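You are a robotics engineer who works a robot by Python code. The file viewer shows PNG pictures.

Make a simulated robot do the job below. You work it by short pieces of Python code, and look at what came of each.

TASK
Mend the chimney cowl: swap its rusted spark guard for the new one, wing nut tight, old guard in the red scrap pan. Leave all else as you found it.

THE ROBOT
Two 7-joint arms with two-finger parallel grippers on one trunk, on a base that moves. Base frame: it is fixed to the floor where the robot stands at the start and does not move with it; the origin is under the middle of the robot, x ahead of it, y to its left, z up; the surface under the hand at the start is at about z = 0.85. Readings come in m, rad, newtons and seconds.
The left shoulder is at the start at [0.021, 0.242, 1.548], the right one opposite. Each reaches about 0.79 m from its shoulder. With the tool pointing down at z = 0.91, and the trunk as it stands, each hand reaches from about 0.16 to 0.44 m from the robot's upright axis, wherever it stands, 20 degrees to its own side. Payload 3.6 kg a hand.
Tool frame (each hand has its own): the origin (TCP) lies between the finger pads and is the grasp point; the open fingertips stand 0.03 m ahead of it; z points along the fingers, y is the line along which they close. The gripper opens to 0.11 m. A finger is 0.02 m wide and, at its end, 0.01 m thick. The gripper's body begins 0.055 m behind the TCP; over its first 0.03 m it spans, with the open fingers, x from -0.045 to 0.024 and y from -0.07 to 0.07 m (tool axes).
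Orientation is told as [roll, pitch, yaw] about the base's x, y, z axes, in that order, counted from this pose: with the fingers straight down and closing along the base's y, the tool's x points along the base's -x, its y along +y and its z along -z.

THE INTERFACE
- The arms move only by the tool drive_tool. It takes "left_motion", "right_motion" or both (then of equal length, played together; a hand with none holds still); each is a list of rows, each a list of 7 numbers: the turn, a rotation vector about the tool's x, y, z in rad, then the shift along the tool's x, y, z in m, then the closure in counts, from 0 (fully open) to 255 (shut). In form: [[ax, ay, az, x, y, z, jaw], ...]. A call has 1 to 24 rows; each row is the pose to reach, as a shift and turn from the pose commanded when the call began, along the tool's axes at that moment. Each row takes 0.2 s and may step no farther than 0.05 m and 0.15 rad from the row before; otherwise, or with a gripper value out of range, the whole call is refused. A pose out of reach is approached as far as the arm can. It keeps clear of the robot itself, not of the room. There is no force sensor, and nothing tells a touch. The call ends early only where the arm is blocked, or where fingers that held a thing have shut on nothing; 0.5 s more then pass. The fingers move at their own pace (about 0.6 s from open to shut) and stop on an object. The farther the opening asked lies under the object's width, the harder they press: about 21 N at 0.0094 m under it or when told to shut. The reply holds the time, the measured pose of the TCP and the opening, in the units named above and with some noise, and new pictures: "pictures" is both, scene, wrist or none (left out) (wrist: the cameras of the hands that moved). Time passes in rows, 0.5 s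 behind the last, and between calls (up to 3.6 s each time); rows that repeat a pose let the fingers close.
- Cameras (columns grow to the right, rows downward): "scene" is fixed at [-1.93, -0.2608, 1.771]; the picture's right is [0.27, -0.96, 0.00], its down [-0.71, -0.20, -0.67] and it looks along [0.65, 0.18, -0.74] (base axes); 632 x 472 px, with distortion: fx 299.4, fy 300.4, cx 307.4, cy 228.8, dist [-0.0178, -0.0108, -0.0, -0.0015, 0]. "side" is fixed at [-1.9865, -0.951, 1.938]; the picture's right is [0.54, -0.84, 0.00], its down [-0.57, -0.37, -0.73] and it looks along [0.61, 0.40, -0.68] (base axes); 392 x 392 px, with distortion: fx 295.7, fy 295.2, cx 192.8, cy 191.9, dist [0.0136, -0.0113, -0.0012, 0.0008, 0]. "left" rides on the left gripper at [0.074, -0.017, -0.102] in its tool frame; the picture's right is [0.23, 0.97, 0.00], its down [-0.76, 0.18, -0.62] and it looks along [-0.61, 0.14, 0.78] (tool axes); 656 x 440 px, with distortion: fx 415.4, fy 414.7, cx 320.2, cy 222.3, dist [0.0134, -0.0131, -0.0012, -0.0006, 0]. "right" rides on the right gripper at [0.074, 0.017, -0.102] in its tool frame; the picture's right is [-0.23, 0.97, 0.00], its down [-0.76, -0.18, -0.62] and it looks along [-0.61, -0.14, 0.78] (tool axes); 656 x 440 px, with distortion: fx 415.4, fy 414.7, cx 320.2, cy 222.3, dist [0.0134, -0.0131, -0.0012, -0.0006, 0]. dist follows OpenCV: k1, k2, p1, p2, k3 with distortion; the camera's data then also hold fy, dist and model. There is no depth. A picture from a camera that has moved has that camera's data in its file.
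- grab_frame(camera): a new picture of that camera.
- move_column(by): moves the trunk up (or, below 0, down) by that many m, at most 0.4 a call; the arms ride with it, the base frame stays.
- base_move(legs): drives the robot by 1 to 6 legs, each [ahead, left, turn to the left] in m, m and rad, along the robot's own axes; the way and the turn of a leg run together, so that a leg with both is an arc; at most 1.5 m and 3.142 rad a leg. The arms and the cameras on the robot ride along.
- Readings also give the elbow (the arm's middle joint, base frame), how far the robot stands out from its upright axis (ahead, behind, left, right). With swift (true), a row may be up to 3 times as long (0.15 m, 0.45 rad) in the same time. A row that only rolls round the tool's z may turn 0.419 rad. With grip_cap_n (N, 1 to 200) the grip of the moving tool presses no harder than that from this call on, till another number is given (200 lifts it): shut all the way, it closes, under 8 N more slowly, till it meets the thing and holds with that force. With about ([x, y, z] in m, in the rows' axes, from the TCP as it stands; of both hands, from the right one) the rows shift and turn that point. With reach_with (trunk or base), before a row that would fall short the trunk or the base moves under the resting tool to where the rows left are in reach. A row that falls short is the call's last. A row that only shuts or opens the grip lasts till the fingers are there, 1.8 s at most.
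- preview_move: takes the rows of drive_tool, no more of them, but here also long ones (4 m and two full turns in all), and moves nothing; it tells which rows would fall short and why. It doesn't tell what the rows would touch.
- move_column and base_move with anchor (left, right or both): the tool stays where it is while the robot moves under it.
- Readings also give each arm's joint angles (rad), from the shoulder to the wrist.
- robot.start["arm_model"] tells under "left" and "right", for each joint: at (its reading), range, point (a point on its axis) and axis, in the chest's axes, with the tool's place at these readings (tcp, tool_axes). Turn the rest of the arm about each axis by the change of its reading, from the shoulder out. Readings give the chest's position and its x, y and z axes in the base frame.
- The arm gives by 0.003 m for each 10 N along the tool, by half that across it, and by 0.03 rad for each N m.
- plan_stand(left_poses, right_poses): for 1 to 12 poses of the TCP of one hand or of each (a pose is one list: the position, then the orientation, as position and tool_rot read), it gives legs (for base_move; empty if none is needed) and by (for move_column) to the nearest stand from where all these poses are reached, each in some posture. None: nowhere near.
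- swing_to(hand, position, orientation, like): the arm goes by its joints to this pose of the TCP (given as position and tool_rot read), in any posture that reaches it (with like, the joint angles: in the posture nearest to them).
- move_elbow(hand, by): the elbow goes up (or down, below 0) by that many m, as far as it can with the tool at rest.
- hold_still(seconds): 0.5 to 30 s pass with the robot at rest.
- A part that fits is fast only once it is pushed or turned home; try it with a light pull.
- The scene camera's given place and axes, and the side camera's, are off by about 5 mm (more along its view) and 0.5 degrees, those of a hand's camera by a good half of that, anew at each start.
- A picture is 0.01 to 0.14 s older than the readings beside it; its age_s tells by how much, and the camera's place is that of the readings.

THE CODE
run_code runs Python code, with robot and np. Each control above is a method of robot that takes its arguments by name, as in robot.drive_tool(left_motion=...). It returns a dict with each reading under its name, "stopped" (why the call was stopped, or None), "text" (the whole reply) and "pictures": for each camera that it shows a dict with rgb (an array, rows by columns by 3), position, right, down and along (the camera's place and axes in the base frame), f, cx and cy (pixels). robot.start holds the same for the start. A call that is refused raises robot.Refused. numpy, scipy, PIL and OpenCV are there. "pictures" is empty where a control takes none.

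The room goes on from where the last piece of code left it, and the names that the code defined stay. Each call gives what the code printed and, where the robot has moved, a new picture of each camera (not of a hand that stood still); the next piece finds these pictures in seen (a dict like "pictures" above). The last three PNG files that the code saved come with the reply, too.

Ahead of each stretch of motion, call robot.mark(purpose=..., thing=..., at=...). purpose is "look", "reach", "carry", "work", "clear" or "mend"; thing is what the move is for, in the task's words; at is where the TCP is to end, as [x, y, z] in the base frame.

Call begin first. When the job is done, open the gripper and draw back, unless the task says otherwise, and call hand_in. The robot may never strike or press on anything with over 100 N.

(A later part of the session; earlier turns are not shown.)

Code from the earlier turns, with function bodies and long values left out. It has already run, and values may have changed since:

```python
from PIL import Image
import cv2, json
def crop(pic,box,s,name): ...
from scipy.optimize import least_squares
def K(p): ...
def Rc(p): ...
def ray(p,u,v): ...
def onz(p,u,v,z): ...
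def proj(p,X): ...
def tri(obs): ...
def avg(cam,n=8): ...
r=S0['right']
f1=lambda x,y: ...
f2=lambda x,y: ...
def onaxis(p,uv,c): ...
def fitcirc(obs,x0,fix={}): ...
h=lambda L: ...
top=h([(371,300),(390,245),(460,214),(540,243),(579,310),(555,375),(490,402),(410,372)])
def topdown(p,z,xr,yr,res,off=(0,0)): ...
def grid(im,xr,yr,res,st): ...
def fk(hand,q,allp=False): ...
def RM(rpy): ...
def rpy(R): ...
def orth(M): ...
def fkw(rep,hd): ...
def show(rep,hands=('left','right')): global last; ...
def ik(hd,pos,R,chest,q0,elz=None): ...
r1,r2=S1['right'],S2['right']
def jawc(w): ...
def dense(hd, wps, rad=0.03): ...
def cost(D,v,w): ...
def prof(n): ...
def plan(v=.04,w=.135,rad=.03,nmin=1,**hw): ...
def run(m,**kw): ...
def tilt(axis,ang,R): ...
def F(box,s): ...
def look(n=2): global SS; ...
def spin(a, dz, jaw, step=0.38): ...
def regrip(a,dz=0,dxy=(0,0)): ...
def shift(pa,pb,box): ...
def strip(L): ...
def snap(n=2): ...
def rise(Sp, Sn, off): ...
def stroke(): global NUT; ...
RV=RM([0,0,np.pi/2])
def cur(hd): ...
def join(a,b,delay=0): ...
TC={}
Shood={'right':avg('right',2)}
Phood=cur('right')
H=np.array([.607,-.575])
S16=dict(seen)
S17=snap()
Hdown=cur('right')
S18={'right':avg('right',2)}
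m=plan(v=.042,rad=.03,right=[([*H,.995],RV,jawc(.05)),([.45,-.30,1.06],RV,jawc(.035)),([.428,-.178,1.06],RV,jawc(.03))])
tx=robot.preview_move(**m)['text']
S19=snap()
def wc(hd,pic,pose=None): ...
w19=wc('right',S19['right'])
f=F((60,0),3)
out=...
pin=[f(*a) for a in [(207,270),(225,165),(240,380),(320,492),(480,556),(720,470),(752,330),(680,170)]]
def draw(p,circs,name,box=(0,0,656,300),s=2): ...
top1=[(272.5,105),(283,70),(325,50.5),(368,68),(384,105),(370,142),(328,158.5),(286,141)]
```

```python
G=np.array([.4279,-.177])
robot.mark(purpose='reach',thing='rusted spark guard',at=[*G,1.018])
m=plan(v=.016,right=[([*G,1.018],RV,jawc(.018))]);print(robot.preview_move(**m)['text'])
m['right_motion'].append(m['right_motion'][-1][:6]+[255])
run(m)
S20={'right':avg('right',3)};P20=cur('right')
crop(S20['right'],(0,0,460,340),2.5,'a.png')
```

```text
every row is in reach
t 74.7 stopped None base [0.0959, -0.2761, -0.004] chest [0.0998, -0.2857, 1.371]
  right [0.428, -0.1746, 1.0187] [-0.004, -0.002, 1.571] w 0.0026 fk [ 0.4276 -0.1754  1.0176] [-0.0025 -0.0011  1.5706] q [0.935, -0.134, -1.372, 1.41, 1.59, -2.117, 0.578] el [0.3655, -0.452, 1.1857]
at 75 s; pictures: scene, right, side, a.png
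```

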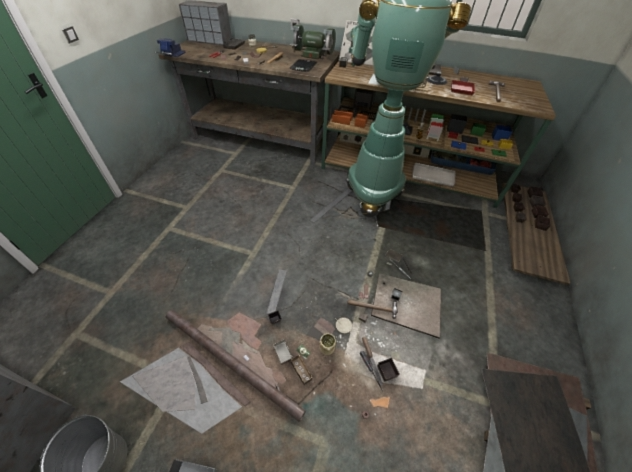

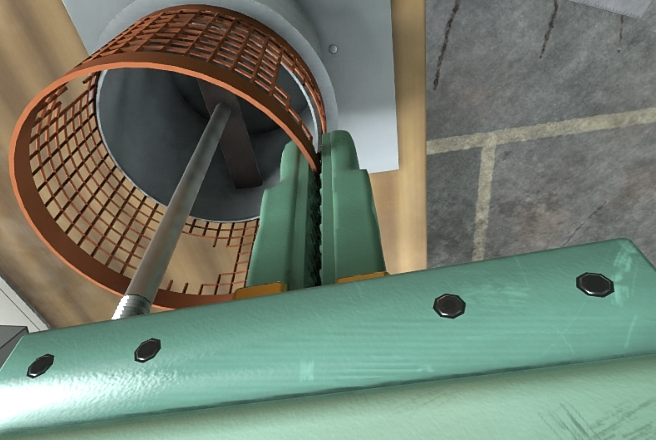

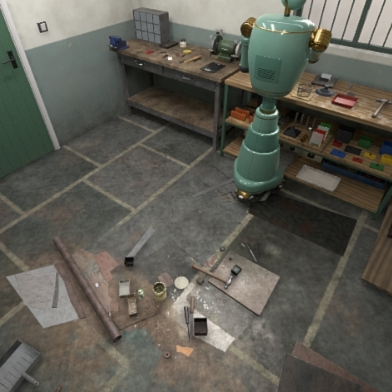

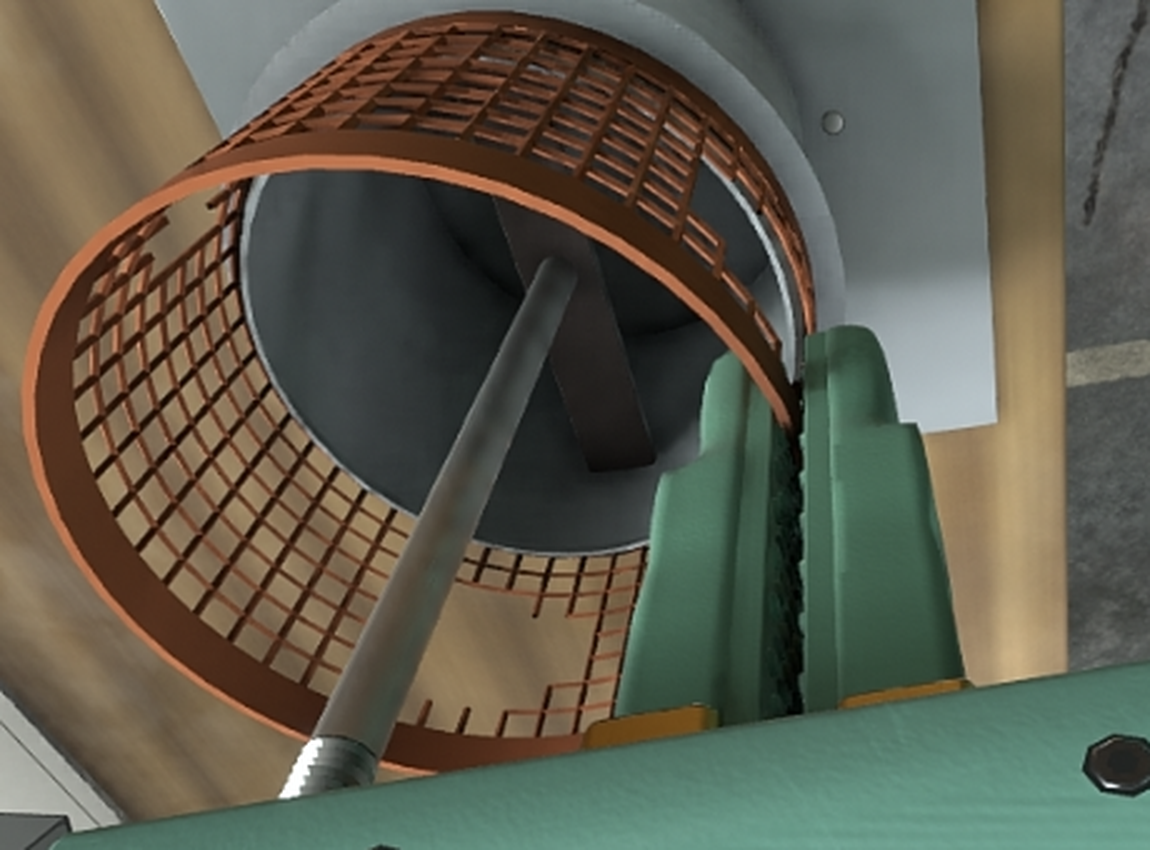

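```python
p=P20[0];PAN=np.array([.447,-.7445])
robot.mark(purpose='carry',thing='old guard',at=[*PAN,.93])
up=P20[1].T@np.array([0,0,1.])
m={'right_motion':[[0,0,0,*(up*z),255] for z in (.005,.014,.03,.06,.095,.125,.143)]};tx=robot.preview_move(**m)['text'];print(tx)
if 'every row' in tx: run(m)
S21={'right':avg('right',3)};P21=cur('right')
crop(S21['right'],(0,0,460,340),2.5,'a.png')
m=plan(v=.042,rad=.04,right=[([.43,-.30,1.16],RV,255),([.445,-.66,1.05],RV,255),([*PAN,1.0],RV,255),([*PAN,.965],RV,255)]);print(len(m['right_motion']),robot.preview_move(**m)['text'])
```

```text
every row is in reach
t 76.9 stopped None base [0.0959, -0.2761, -0.004] chest [0.1002, -0.2853, 1.371]
  right [0.4297, -0.1759, 1.1613] [-0.003, -0.004, 1.573] w 0.0023 fk [ 0.4272 -0.1754  1.1606] [-0.0022 -0.0031  1.5739] q [1.288, -0.136, -1.333, 1.564, 2.105, -2.328, 0.901] el [0.4179, -0.4505, 1.2814]
17 every row is in reach
at 77 s; pictures: scene, right, side, a.png
```

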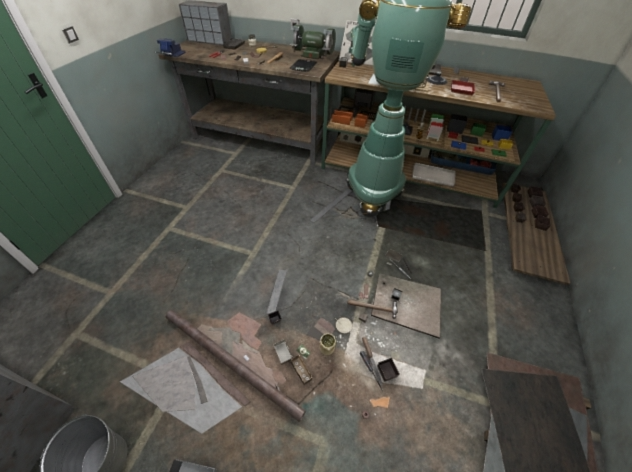

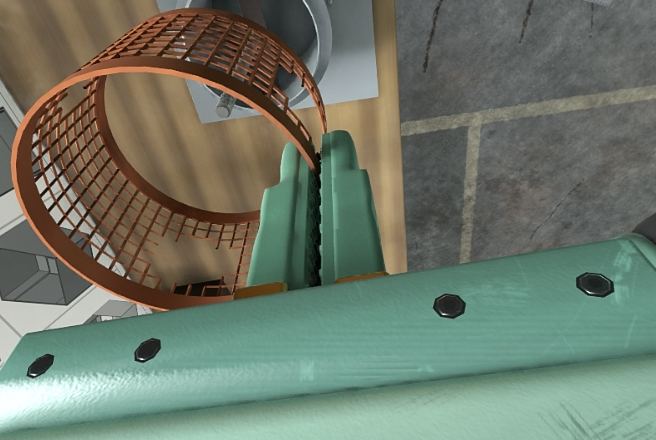

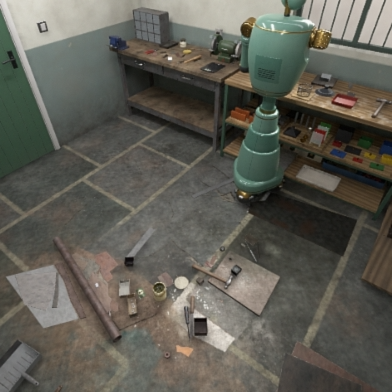

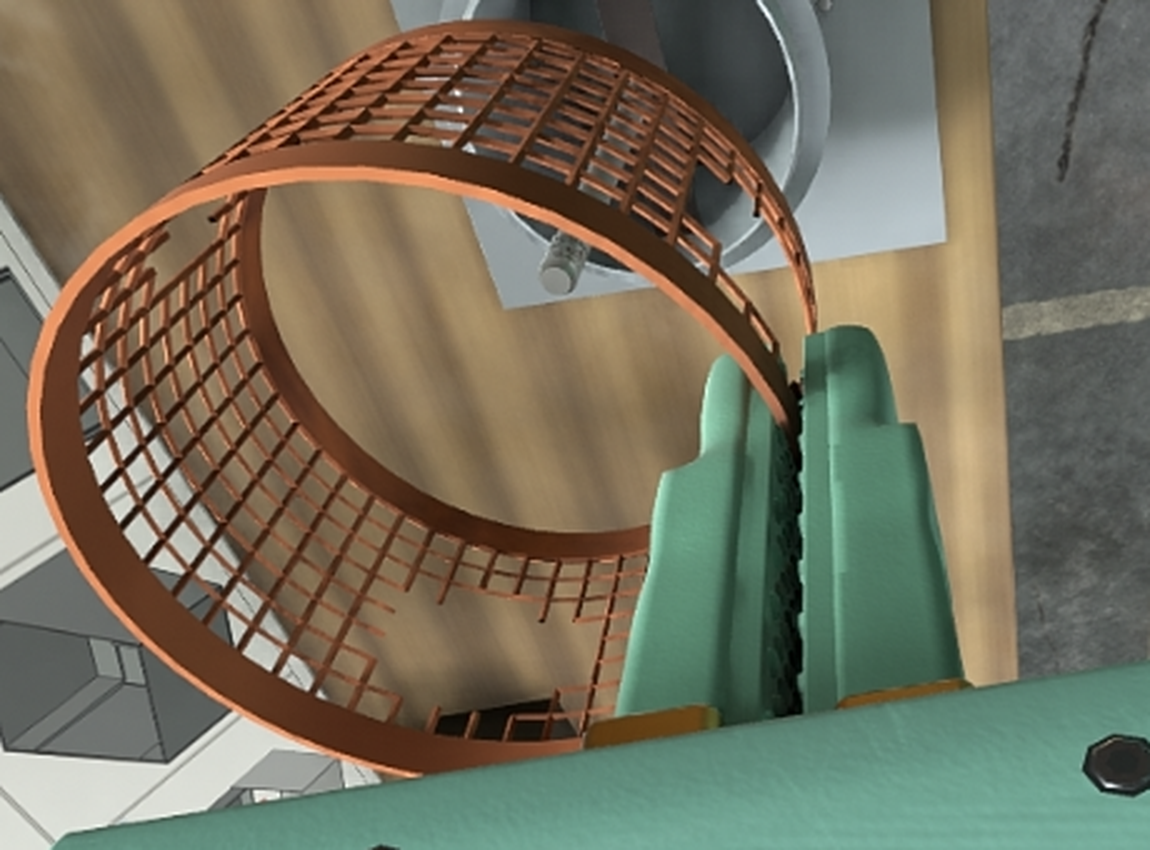

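```python
run(m)
S22={'right':avg('right',2)};P22=cur('right');w22=wc('right',S22['right'])
xr,yr=(.38,.62),(-.86,-.6)
Image.fromarray(grid(topdown(w22,.885,xr,yr,.0004),xr,yr,.0004,.02)).save('a.png')
```

```text
t 81.5 stopped None base [0.0959, -0.2761, -0.004] chest [0.101, -0.2864, 1.3713]
  right [0.4527, -0.7446, 0.9699] [-0.002, 0.004, 1.573] w 0.0023 fk [ 0.4524 -0.7442  0.9688] [0.0017 0.003  1.5723] q [0.293, 1.141, -0.574, 1.655, 1.595, -1.613, -0.778] el [0.1825, -0.7964, 1.2396]
at 82 s; pictures: scene, right, side, a.png
```

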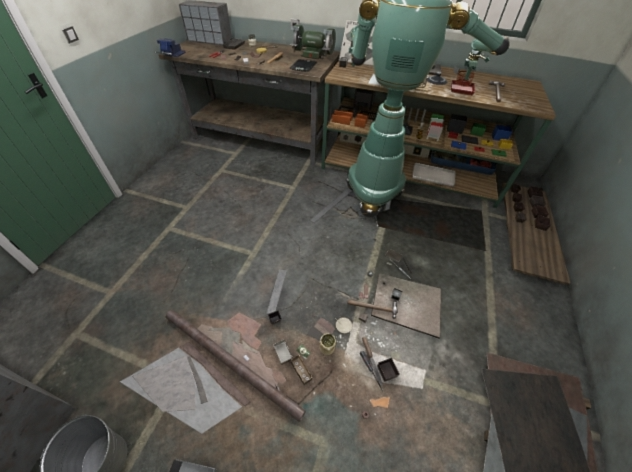

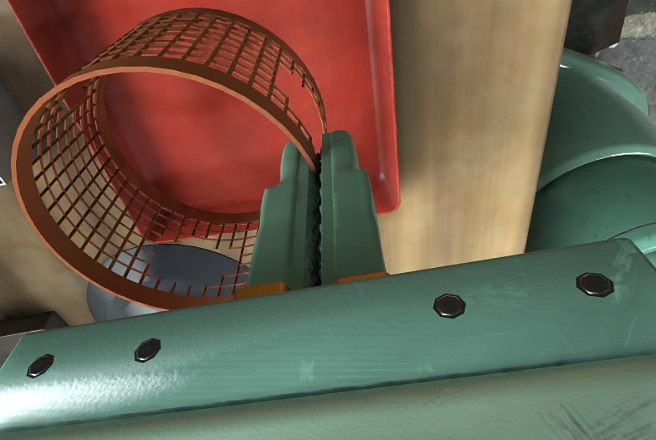

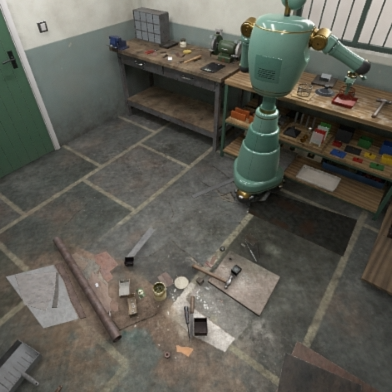

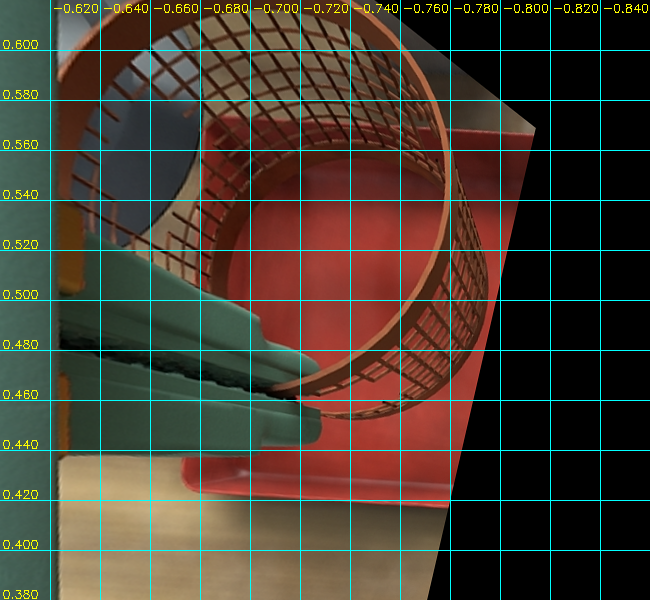

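```python
PAN=np.array([.447,-.747])
run(plan(v=.013,right=[([*PAN,.9285],RV,255)]))
S23={'right':avg('right',2)}
print([shift(S22['right'],S23['right'],b) for b in [(5,120,50,200),(100,45,200,85),(150,0,250,40)]])
```

```text
t 82.8 stopped None base [0.0959, -0.2761, -0.004] chest [0.0992, -0.2863, 1.3724]
  right [0.4462, -0.7484, 0.9324] [-0.005, 0.0, 1.573] w 0.0023 fk [ 0.4458 -0.7495  0.9324] [-0.0053 -0.0003  1.5709] q [0.251, 1.086, -0.581, 1.566, 1.511, -1.511, -0.866] el [0.1801, -0.7859, 1.2201]
[array([-0.  ,  0.63]), array([ 0.53, -0.02]), array([0.15, 0.15])]
at 83 s; pictures: scene, right, side
```

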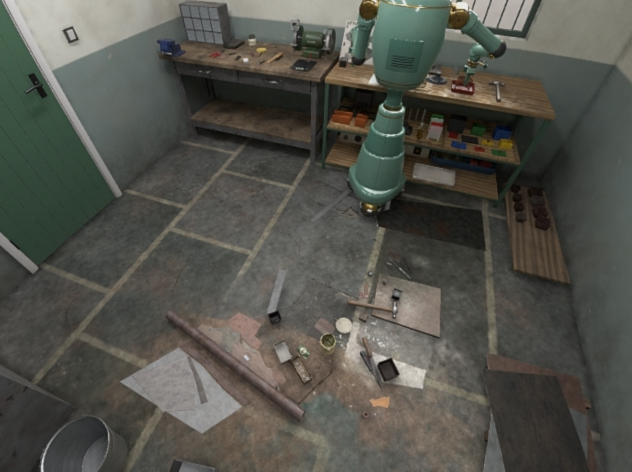

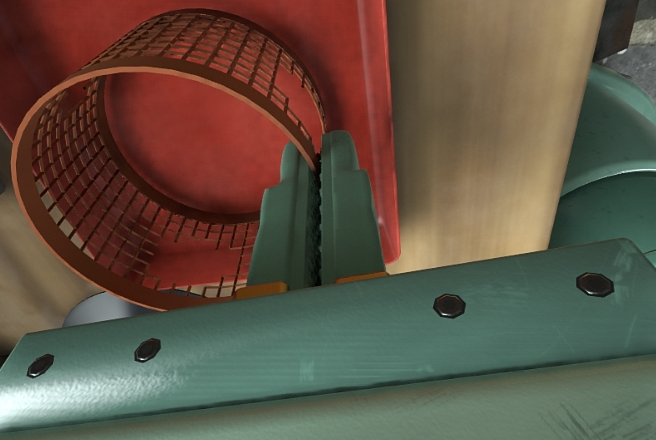

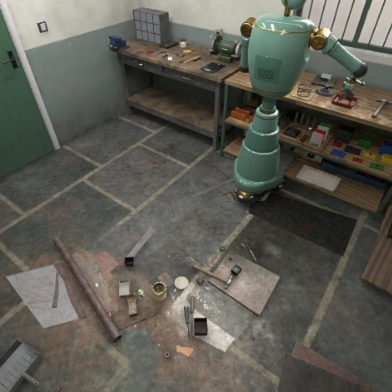

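```python
robot.mark(purpose='clear',thing='old guard',at=[*PAN,.932])
run({'right_motion':[[0,0,0,0,0,-.003,round(jawc(.024))]]})
N=np.array([.41,-.4365])
robot.mark(purpose='reach',thing='new spark guard',at=[*N,.97])
m=plan(v=.042,rad=.025,right=[([*PAN,.985],RV,None),([N[0],N[1]-.01,.985],RV,jawc(.03)),([*N,.97],RV,None)]);tx=robot.preview_move(**m)['text'];print(tx)
if 'every row' in tx and last['right_gripper_width']>.018: run(m)
S24={'right':avg('right',3)};P24=cur('right');w24=wc('right',S24['right']);crop(w24,(20,0,420,280),3,'a.png')
```

```text
t 83.8 stopped None base [0.0959, -0.2761, -0.004] chest [0.1002, -0.2862, 1.3723]
  right [0.446, -0.7475, 0.9305] [0.003, 0.0, 1.572] w 0.0244 fk [ 0.446  -0.7471  0.9316] [ 0.001  -0.0004  1.5731] q [0.255, 1.084, -0.586, 1.569, 1.513, -1.52, -0.859] el [0.1823, -0.7903, 1.2218]
every row is in reach
t 86.3 stopped None base [0.0959, -0.2761, -0.004] chest [0.1002, -0.2861, 1.3714]
  right [0.4078, -0.436, 0.9691] [-0.004, -0.003, 1.57] w 0.0305 fk [ 0.4072 -0.4358  0.9697] [-0.0037 -0.0022  1.5688] q [0.492, 0.593, -0.997, 2.026, 1.463, -2.162, 0.264] el [0.2577, -0.6764, 1.1315]
at 86 s; pictures: scene, right, side, a.png
```

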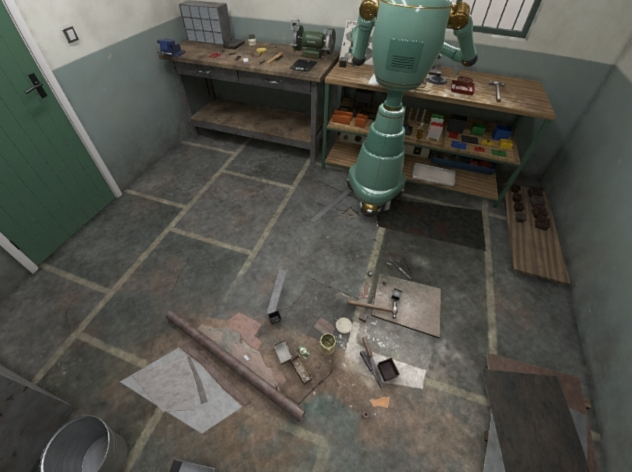

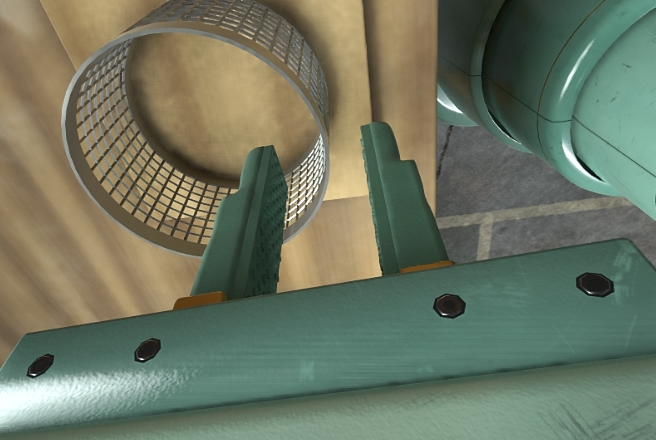

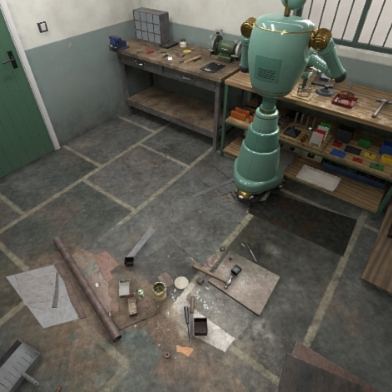

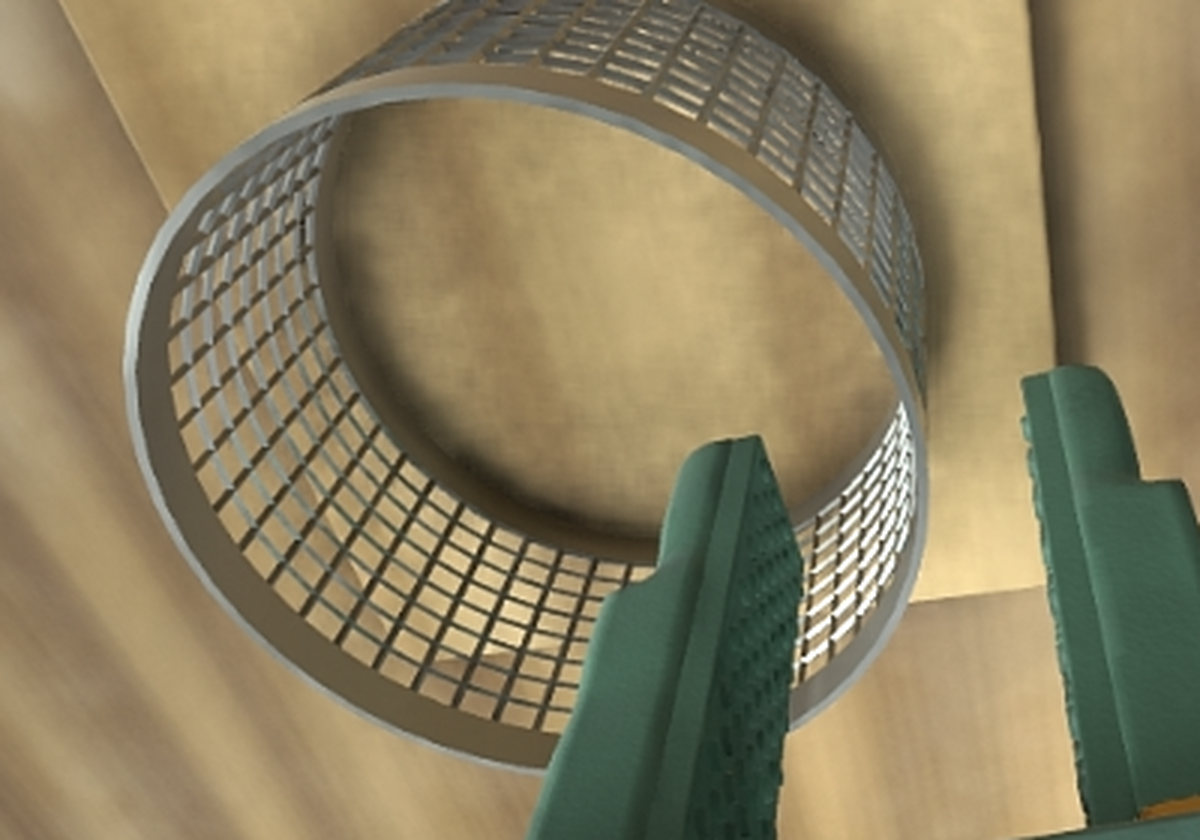

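```python
f=F((20,0),3)
o24=[f(*a) for a in [(123,370),(140,272),(190,188),(300,106),(450,84),(600,107),(740,178),(850,283),(915,400),(927,500),(900,620),(820,712),(500,769),(350,712),(220,605),(148,480)]]
print(fitcirc([(w24,o24)],[.46,-.437,.92,.0525],{'r':.0525}))
print(fitcirc([(w24,o24),(r,top),(r1,top1)],[.46,-.437,.92,.0525]))
print(fitcirc([(w19,out)],[.48,-.178,1.008,.053],{'r':.0525}))
f=F((0,0),2.5)
o20=[f(*a) for a in [(22,405),(45,315),(100,232),(190,178),(330,154),(480,178),(620,240),(730,325),(300,742),(180,665),(80,560),(35,470)]]
w20=wc('right',S20['right'],P20)
print(fitcirc([(w20,o20)],[.48,-.178,1.008,.053],{'r':.0525}),P20[0])
print(fitcirc([(w20,o20),(w19,out)],[.48,-.178,1.008,.053]))
print(P24[0])
```

```text
(array([ 0.4585, -0.4356,  0.9248,  0.0525]), np.float64(0.00020618630386978285))
(array([ 0.4592, -0.436 ,  0.925 ,  0.0527]), np.float64(0.0011513710746063736))
(array([ 0.479 , -0.1763,  1.0055,  0.0525]), np.float64(0.00036210270878691506))
(array([ 0.4799, -0.174 ,  1.0054,  0.0525]), np.float64(0.0003825114321570448)) [ 0.4278 -0.175   1.0181]
(array([ 0.4765, -0.1783,  1.0109,  0.0503]), np.float64(0.0008233038582347938))
[ 0.4075 -0.4359  0.9694]
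at 86 s; pictures: none, as the robot has not moved
```

```python
N=np.array([.4068,-.4357])
m=plan(v=.014,right=[([*N,.9375],RV,jawc(.018))]);m['right_motion'].append(m['right_motion'][-1][:6]+[255])
run(m);S25={'right':avg('right',2)};P25=cur('right')
G=np.array([.4275,-.177])
robot.mark(purpose='carry',thing='new spark guard',at=[*G,1.018])
m=plan(v=.04,rad=.035,right=[([*N,1.0],RV,255),([.42,-.32,1.165],RV,255),([*G,1.165],RV,255),([*G,1.11],RV,255)]);tx=robot.preview_move(**m)['text'];print(tx)
if 'every row' in tx and .001<last['right_gripper_width']<.005: run(m)
S26={'right':avg('right',3)};P26=cur('right');w26=wc('right',S26['right']);crop(w26,(0,0,460,340),2.5,'a.png')
```

```text
t 87.6 stopped None base [0.0959, -0.2761, -0.004] chest [0.1001, -0.286, 1.3715]
  right [0.4067, -0.4351, 0.9375] [-0.001, 0.003, 1.571] w 0.0024 fk [ 0.4059 -0.4351  0.9379] [0.0003 0.0039 1.5716] q [0.443, 0.569, -1.004, 1.944, 1.342, -2.061, 0.159] el [0.251, -0.6681, 1.1258]
every row is in reach
t 91.3 stopped None base [0.0959, -0.2761, -0.004] chest [0.1012, -0.2843, 1.3729]
  right [0.4285, -0.1789, 1.1086] [0.004, -0.001, 1.569] w 0.0024 fk [ 0.4283 -0.1786  1.1091] [0.0041 0.0005 1.5685] q [1.089, -0.133, -1.295, 1.546, 1.932, -2.382, 0.852] el [0.3935, -0.4543, 1.2304]
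at 91 s; pictures: scene, right, side, a.png
```

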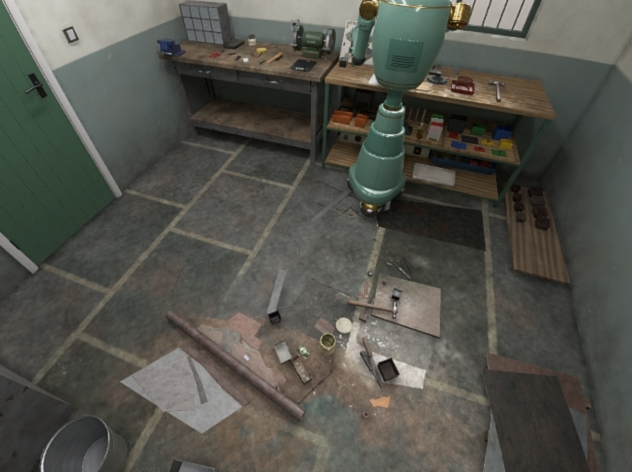

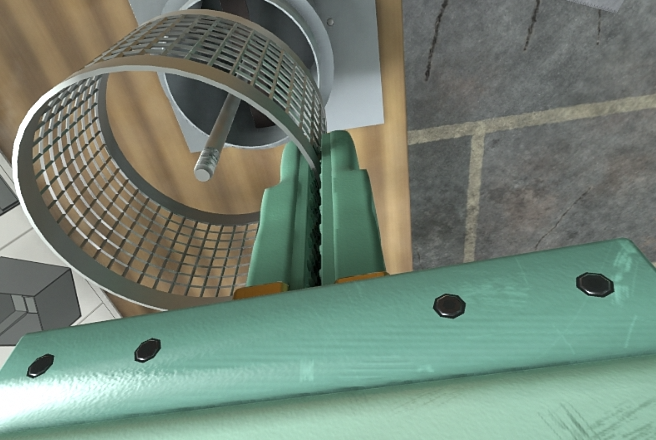

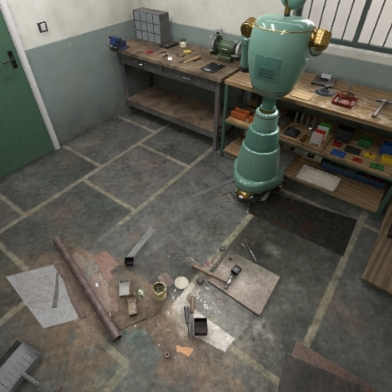

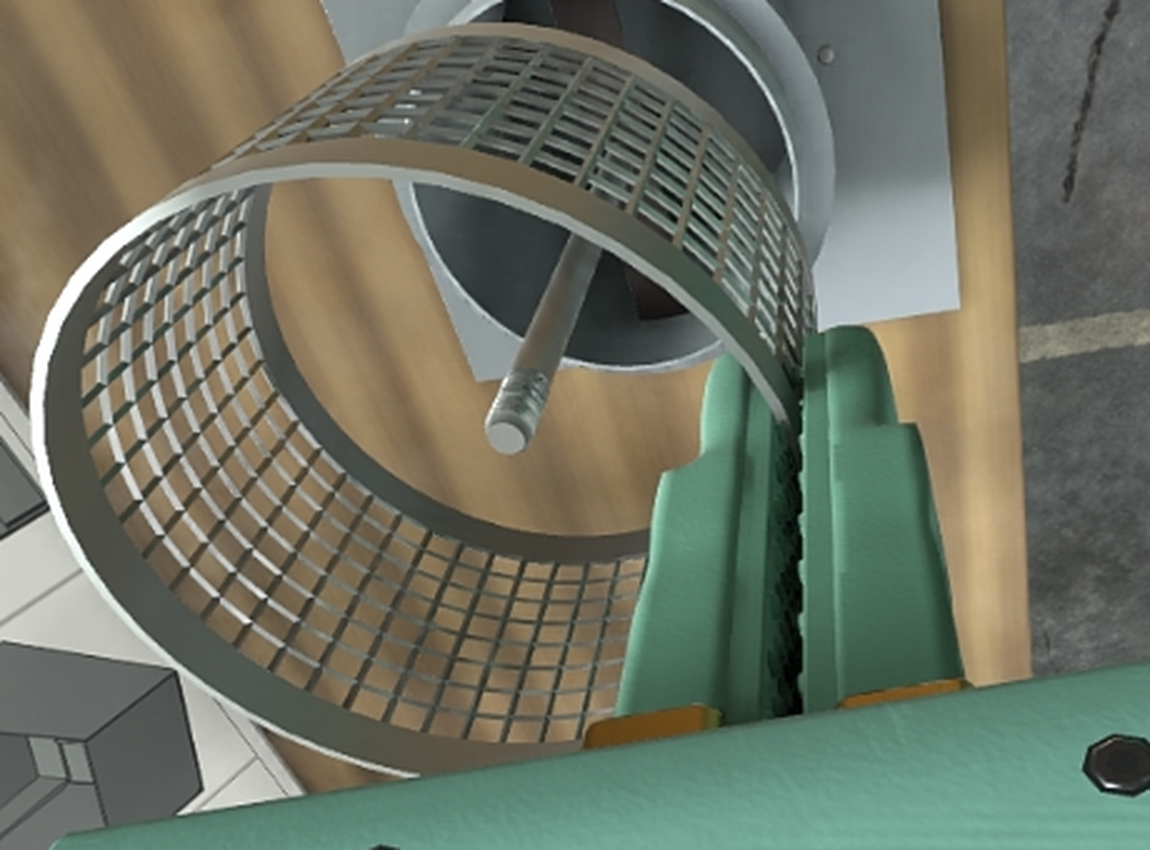

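```python
f=F((0,0),2.5)
bin_=[f(*a) for a in [(270,190),(266,255),(285,345),(335,425),(410,487),(500,524),(590,536),(645,532)]]
bout=[f(*a) for a in [(440,27),(510,23),(600,41),(680,85),(740,143)]]
t=TC['right']
def fitring(p,inn,outp,z,ri,ro,x0):
    def res(q): return [np.hypot(*(onz(p,*a,z)[:2]-q[:2]))-ri*q[2] for a in inn]+[np.hypot(*(onz(p,*a,z)[:2]-q[:2]))-ro*q[2] for a in outp]
    s=least_squares(res,[*x0,1.]);return s.x,np.std(s.fun)
print('new bottom in tool',fitring(t,bin_,bout,.0765,.051,.0525,[0,-.05]))
b20=[f(*a) for a in [(430,16),(500,10),(600,28),(690,80),(760,160),(800,250)]]
print('old seated bottom in tool',fitcirc([(t,b20)],[0,-.05,.0765,.0525],{'z':.0765}),fitcirc([(t,b20)],[0,-.05,.0765,.0525],{'z':.0765,'r':.0518}))
fl20=[f(*a) for a in [(245,100),(285,40),(335,5),(640,5),(740,70),(810,170),(844,280)]]
print('flange in tool',fitcirc([(t,fl20)],[0,-.05,.0765,.0525],{'z':.0765}),fitcirc([(w20,fl20)],[0,-.05,.9415,.0525],{'z':.9415}))
pi26=[f(*a) for a in [(412,190),(430,260),(480,320),(620,368),(700,353),(792,170),(765,85),(700,15),(485,12)]]
print('pipe in',fitcirc([(w26,pi26)],[.48,-.178,.955,.047],{'z':.9555}))
print('stud',onz(w26,*f(507,437),1.066),P26[0])
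```

```text
new bottom in tool (array([ 0.0001, -0.0498,  0.9689]), np.float64(0.00037737598797659897))
old seated bottom in tool (array([ 0.0046, -0.0484,  0.0765,  0.0483]), np.float64(0.0001447960847887521)) (array([ 0.0018, -0.0513,  0.0765,  0.0518]), np.float64(0.0004561059405819773))
flange in tool (array([ 0.0028, -0.0492,  0.0765,  0.056 ]), np.float64(0.00022639451686361253)) (array([-278.6987, -542.9682,    0.9415,  610.3395]), np.float64(0.011642532159091482))
pipe in (array([ 0.479 , -0.1758,  0.9555,  0.0474]), np.float64(0.0009408711585647694))
stud [ 0.4787 -0.1758  1.066 ] [ 0.4284 -0.1787  1.1089]
at 91 s; pictures: none, as the robot has not moved
```

```python
G=np.array([.4274,-.1774])
run(plan(v=.025,right=[([*G,1.039],RV,255)]))
S27={'right':avg('right',3)};P27=cur('right');w27=wc('right',S27['right']);crop(w27,(60,0,360,250),4,'a.png')
```

```text
t 92.5 stopped None base [0.0959, -0.2761, -0.004] chest [0.101, -0.2842, 1.3727]
  right [0.4267, -0.1769, 1.0392] [-0.004, -0.002, 1.571] w 0.0024 fk [ 0.4271 -0.1753  1.0397] [-0.0018 -0.0029  1.5707] q [0.897, -0.145, -1.283, 1.459, 1.632, -2.274, 0.653] el [0.3629, -0.4489, 1.1804]
at 93 s; pictures: scene, right, side, a.png
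```

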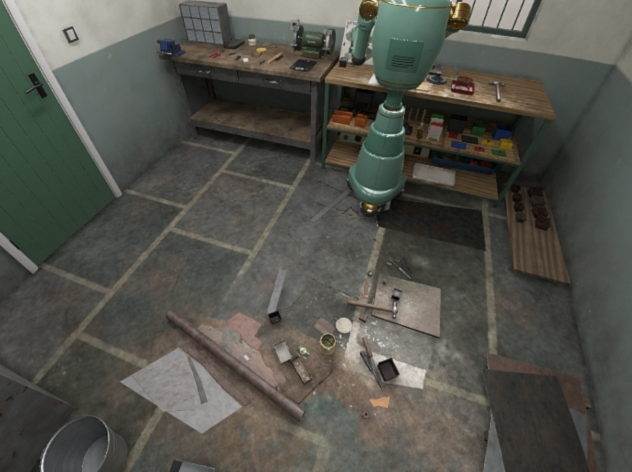

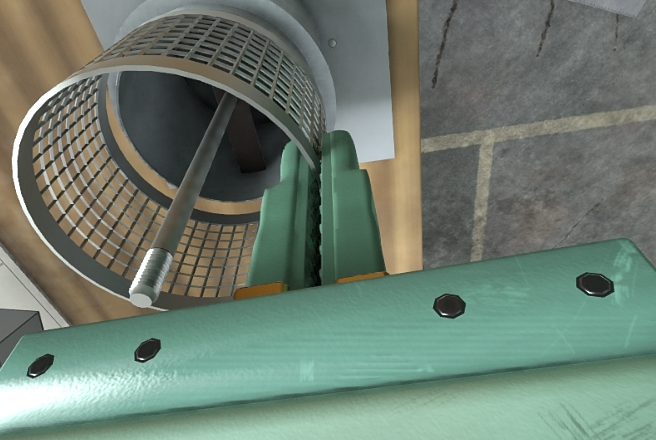

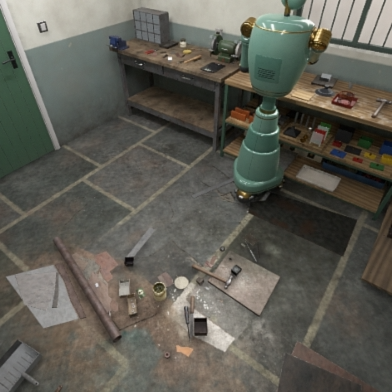

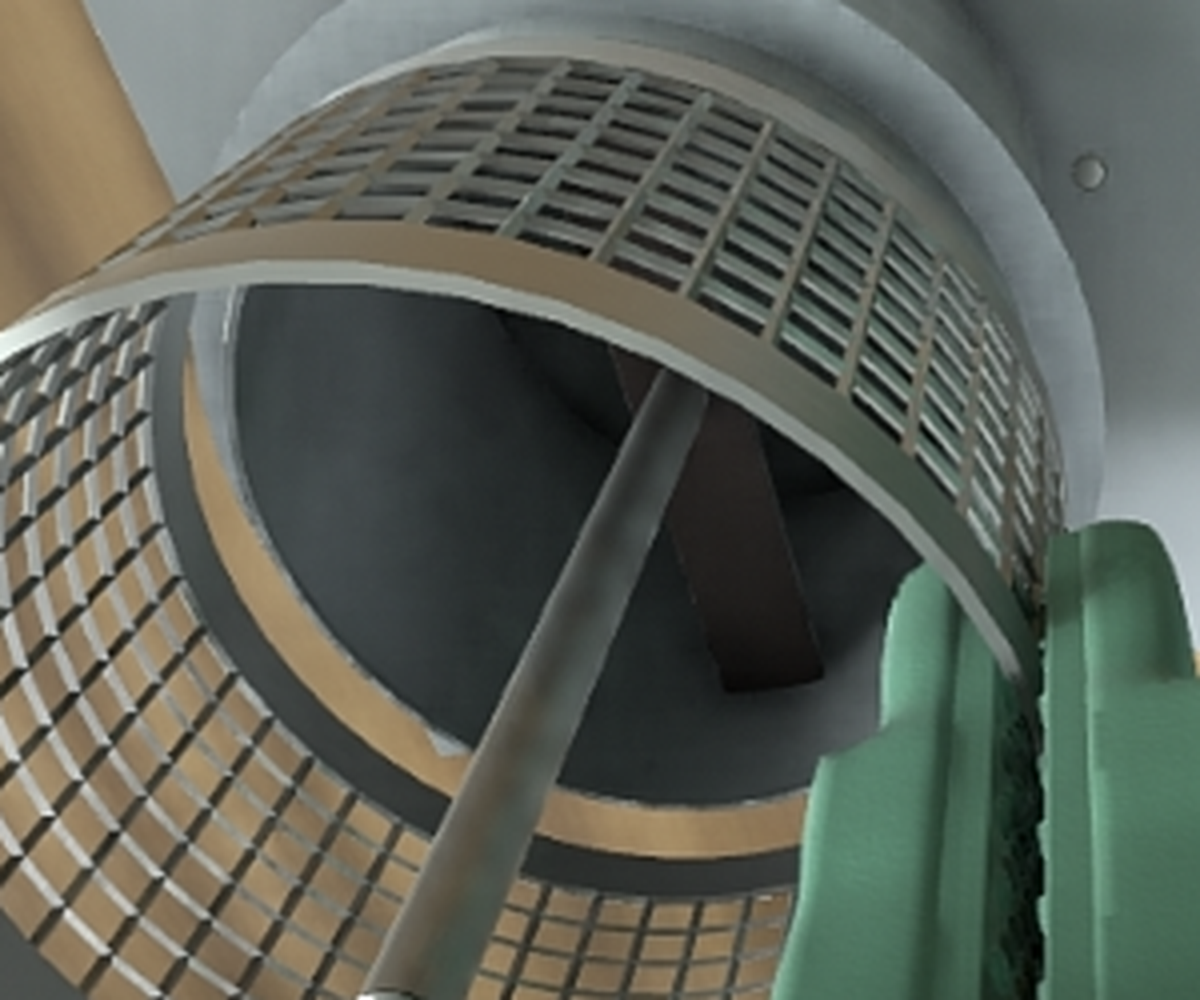

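```python
f=F((60,0),4)
po=[f(*a) for a in [(229,295),(222,390),(240,500),(300,610),(400,712),(560,787),(690,809),(800,795)]]
gi=[f(*a) for a in [(192,300),(183,400),(205,520),(265,640),(350,735),(440,797),(540,837),(680,858),(795,850)]]
fl=[f(*a) for a in [(238,120),(285,50),(345,3),(840,3),(950,85),(1040,205),(1092,325),(1105,430)]]
dz=P27[0][2]-1.018
for zb in (.0765,.080):
    gz=fitring(t,gi,bout,zb,.051,.0525,[0,-.05])[0]
    print(zb,'guard',gz,'flange',fitcirc([(t,fl)],[0,-.05,0,.056],{'z':zb+dz})[0],'pipe',fitcirc([(t,po)],[0,-.05,0,.048],{'z':zb+dz-.014})[0])
    print([round(gz[2]*.051-np.hypot(*(onz(t,*a,zb+dz-.014)[:2]-gz[:2])),4) for a in po])
```

```text
0.0765 guard [-0.0001 -0.0499  0.9712] flange [ 0.0006 -0.0501  0.098   0.0562] pipe [ 0.0009 -0.0505  0.084   0.0472]
[np.float64(0.0013), np.float64(0.0016), np.float64(0.0013), np.float64(0.0017), np.float64(0.002), np.float64(0.0034), np.float64(0.0032), np.float64(0.0031)]
0.08 guard [-0.0015 -0.0512  0.9903] flange [-0.0006 -0.0512  0.1015  0.0572] pipe [-0.0005 -0.0518  0.0875  0.0481]
[np.float64(0.0014), np.float64(0.0017), np.float64(0.0014), np.float64(0.0018), np.float64(0.0021), np.float64(0.0036), np.float64(0.0033), np.float64(0.0032)]
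at 93 s; pictures: none, as the robot has not moved
```

```python
run({'right_motion':[[0,0,0,.0008,-.0005,z,255] for z in (.003,.008,.013,.018,.0222)]})
S28={'right':avg('right',3)};P28=cur('right');crop(S28['right'],(0,0,460,340),2.5,'a.png')
print([shift(S27['right'],S28['right'],b) for b in [(5,120,50,200),(100,55,200,85)]])
```

```text
t 93.9 stopped None base [0.0958, -0.2761, -0.004] chest [0.0991, -0.2853, 1.3739]
  right [0.4288, -0.1775, 1.0193] [0.0, 0.0, 1.569] w 0.0024 fk [ 0.4291 -0.1772  1.0203] [-0.0015  0.0014  1.5684] q [0.848, -0.152, -1.269, 1.408, 1.541, -2.229, 0.574] el [0.349, -0.4471, 1.1658]
[array([-0.62, -1.68]), array([-1.21, -1.34])]
at 94 s; pictures: scene, right, side, a.png
```

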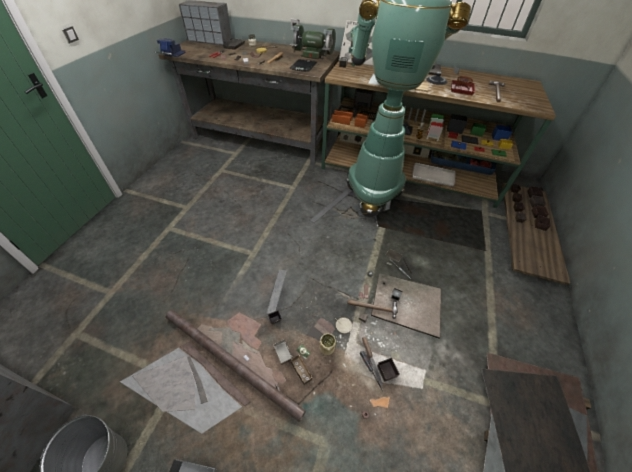

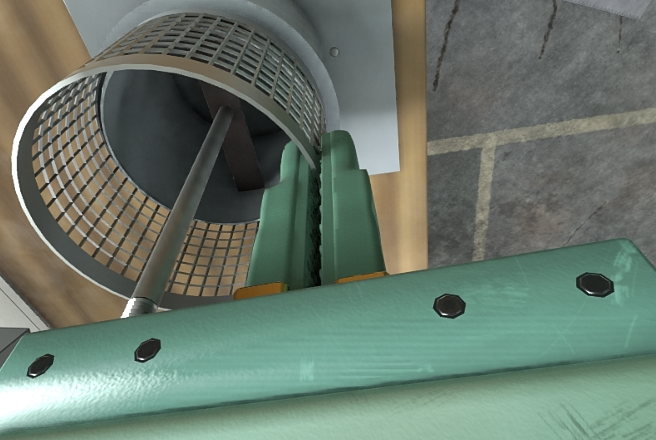

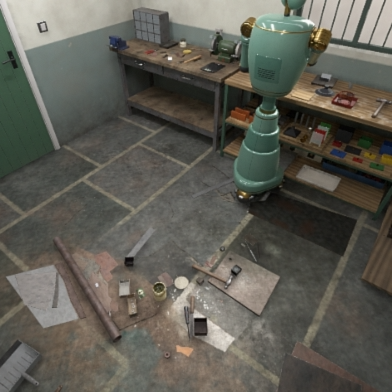

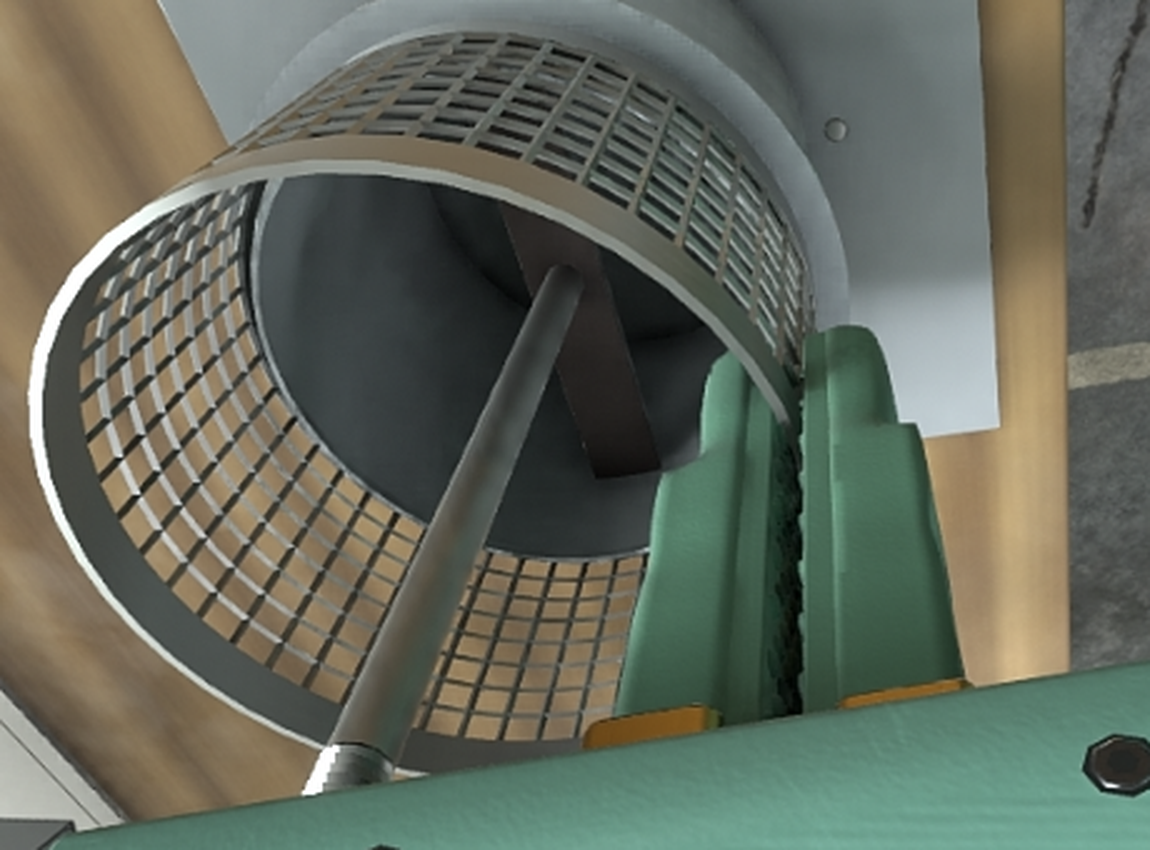

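```python
robot.mark(purpose='clear',thing='new spark guard',at=[*G,1.06])
run({'right_motion':[[0,0,0,0,0,-.002,round(jawc(.022))]]})
S29={'right':avg('right',3)};P29=cur('right');crop(S29['right'],(0,0,460,340),2.5,'a.png')
Image.fromarray((S29['right']['rgb']//2+S20['right']['rgb']//2)).crop((0,0,460,340)).resize((1150,850),Image.LANCZOS).save('b.png')
f=F((0,0),1)
kt=[(279,189),(364.5,189),(321.5,153),(321.5,225.5)]
print(fitcirc([(t,kt)],[0,0,.012,.0145],{'z':.0105}),Hdown[0],rpy(Hdown[1]))
print(shift(S17['right'],S18['right'],(305,172,340,202)))
```

```text
t 94.7 stopped None base [0.096, -0.2761, -0.004] chest [0.1004, -0.2864, 1.3727]
  right [0.4295, -0.1791, 1.0193] [-0.001, 0.0, 1.569] w 0.0224 fk [ 0.4297 -0.1794  1.019 ] [-0.0023  0.0018  1.5688] q [0.848, -0.148, -1.271, 1.415, 1.543, -2.231, 0.578] el [0.3492, -0.4465, 1.1693]
(array([-0.001 , -0.0003,  0.0105,  0.0141]), np.float64(0.00015281493143995926)) [ 0.6071 -0.5759  0.9198] [-0.0028 -0.0033  1.5666]
[-1.82  5.17]
at 95 s; pictures: scene, right, side, a.png, b.png
```

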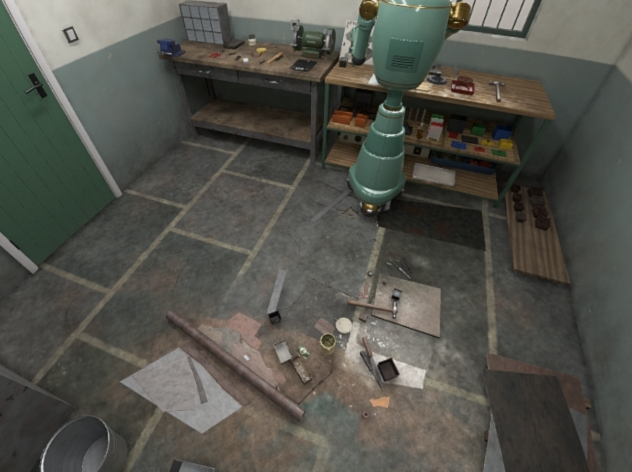

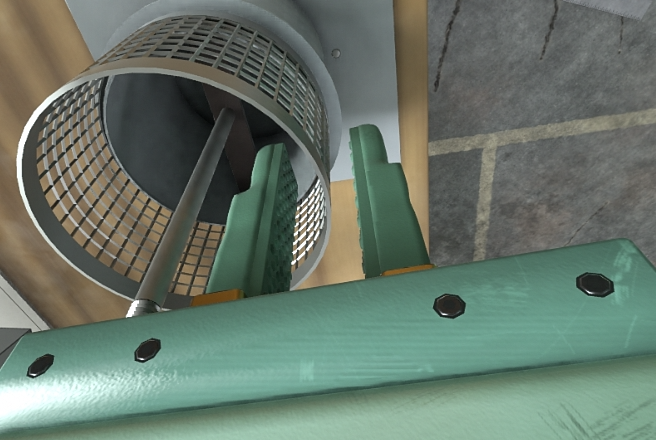

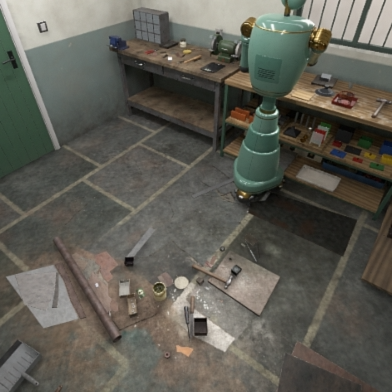

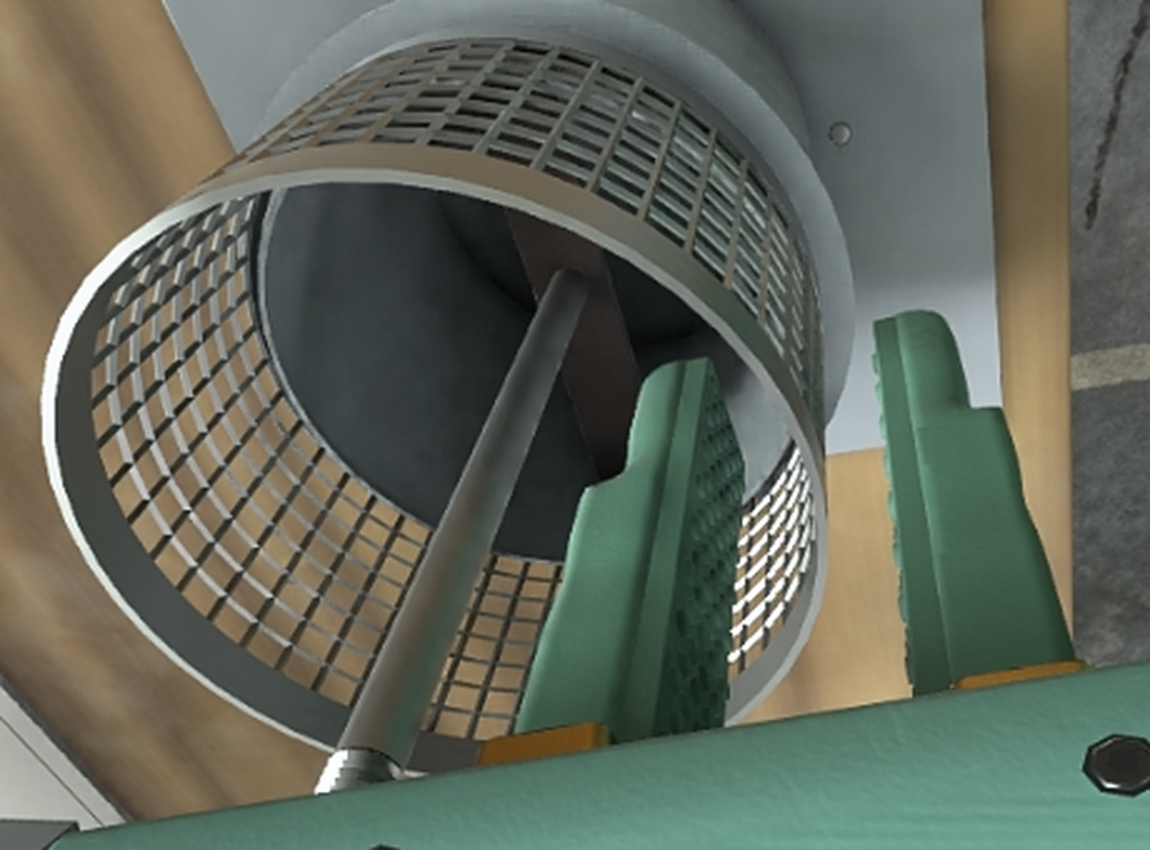

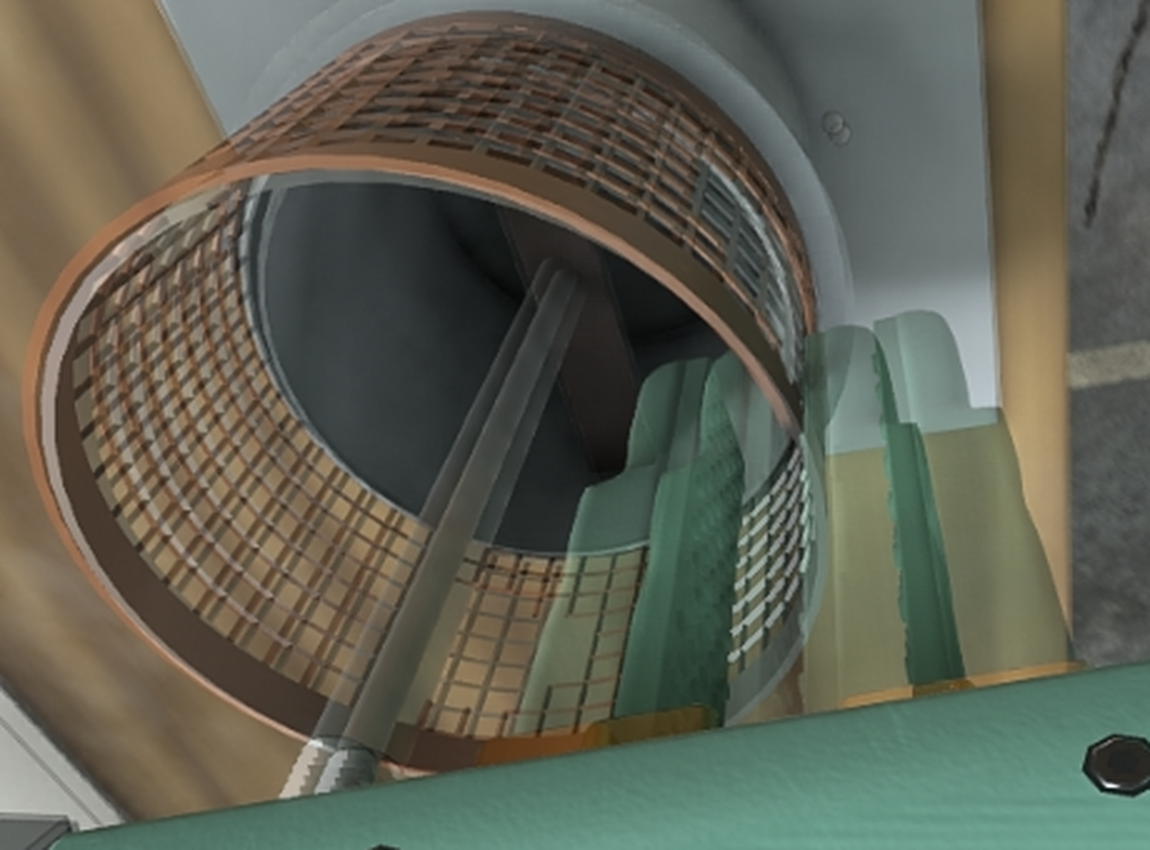

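```python
H=np.array([.6075,-.5748])
robot.mark(purpose='reach',thing='cowl hood',at=[*H,.921])
p=cur('right')[0]
m=plan(v=.042,rad=.025,right=[([p[0]-.001,p[1],1.075],RV,None),([.44,-.28,1.065],RV,jawc(.03)),([*H,.99],RV,jawc(.056)),([*H,.925],RV,jawc(.054))]);tx=robot.preview_move(**m)['text'];print(tx)
if 'every row' in tx: run(m)
S30={'right':avg('right',3)};P30=cur('right');crop(S30['right'],(220,50,460,280),4,'a.png')
```

```text
every row is in reach
t 98.5 stopped None base [0.0959, -0.2761, -0.004] chest [0.1003, -0.2859, 1.3725]
  right [0.6078, -0.5743, 0.9241] [0.0, -0.001, 1.576] w 0.0537 fk [ 0.6076 -0.5731  0.9257] [-0.0035  0.0009  1.5732] q [0.766, 0.433, -0.745, 1.018, 1.293, -1.754, -0.724] el [0.3323, -0.6339, 1.1686]
at 99 s; pictures: scene, right, side, a.png
```

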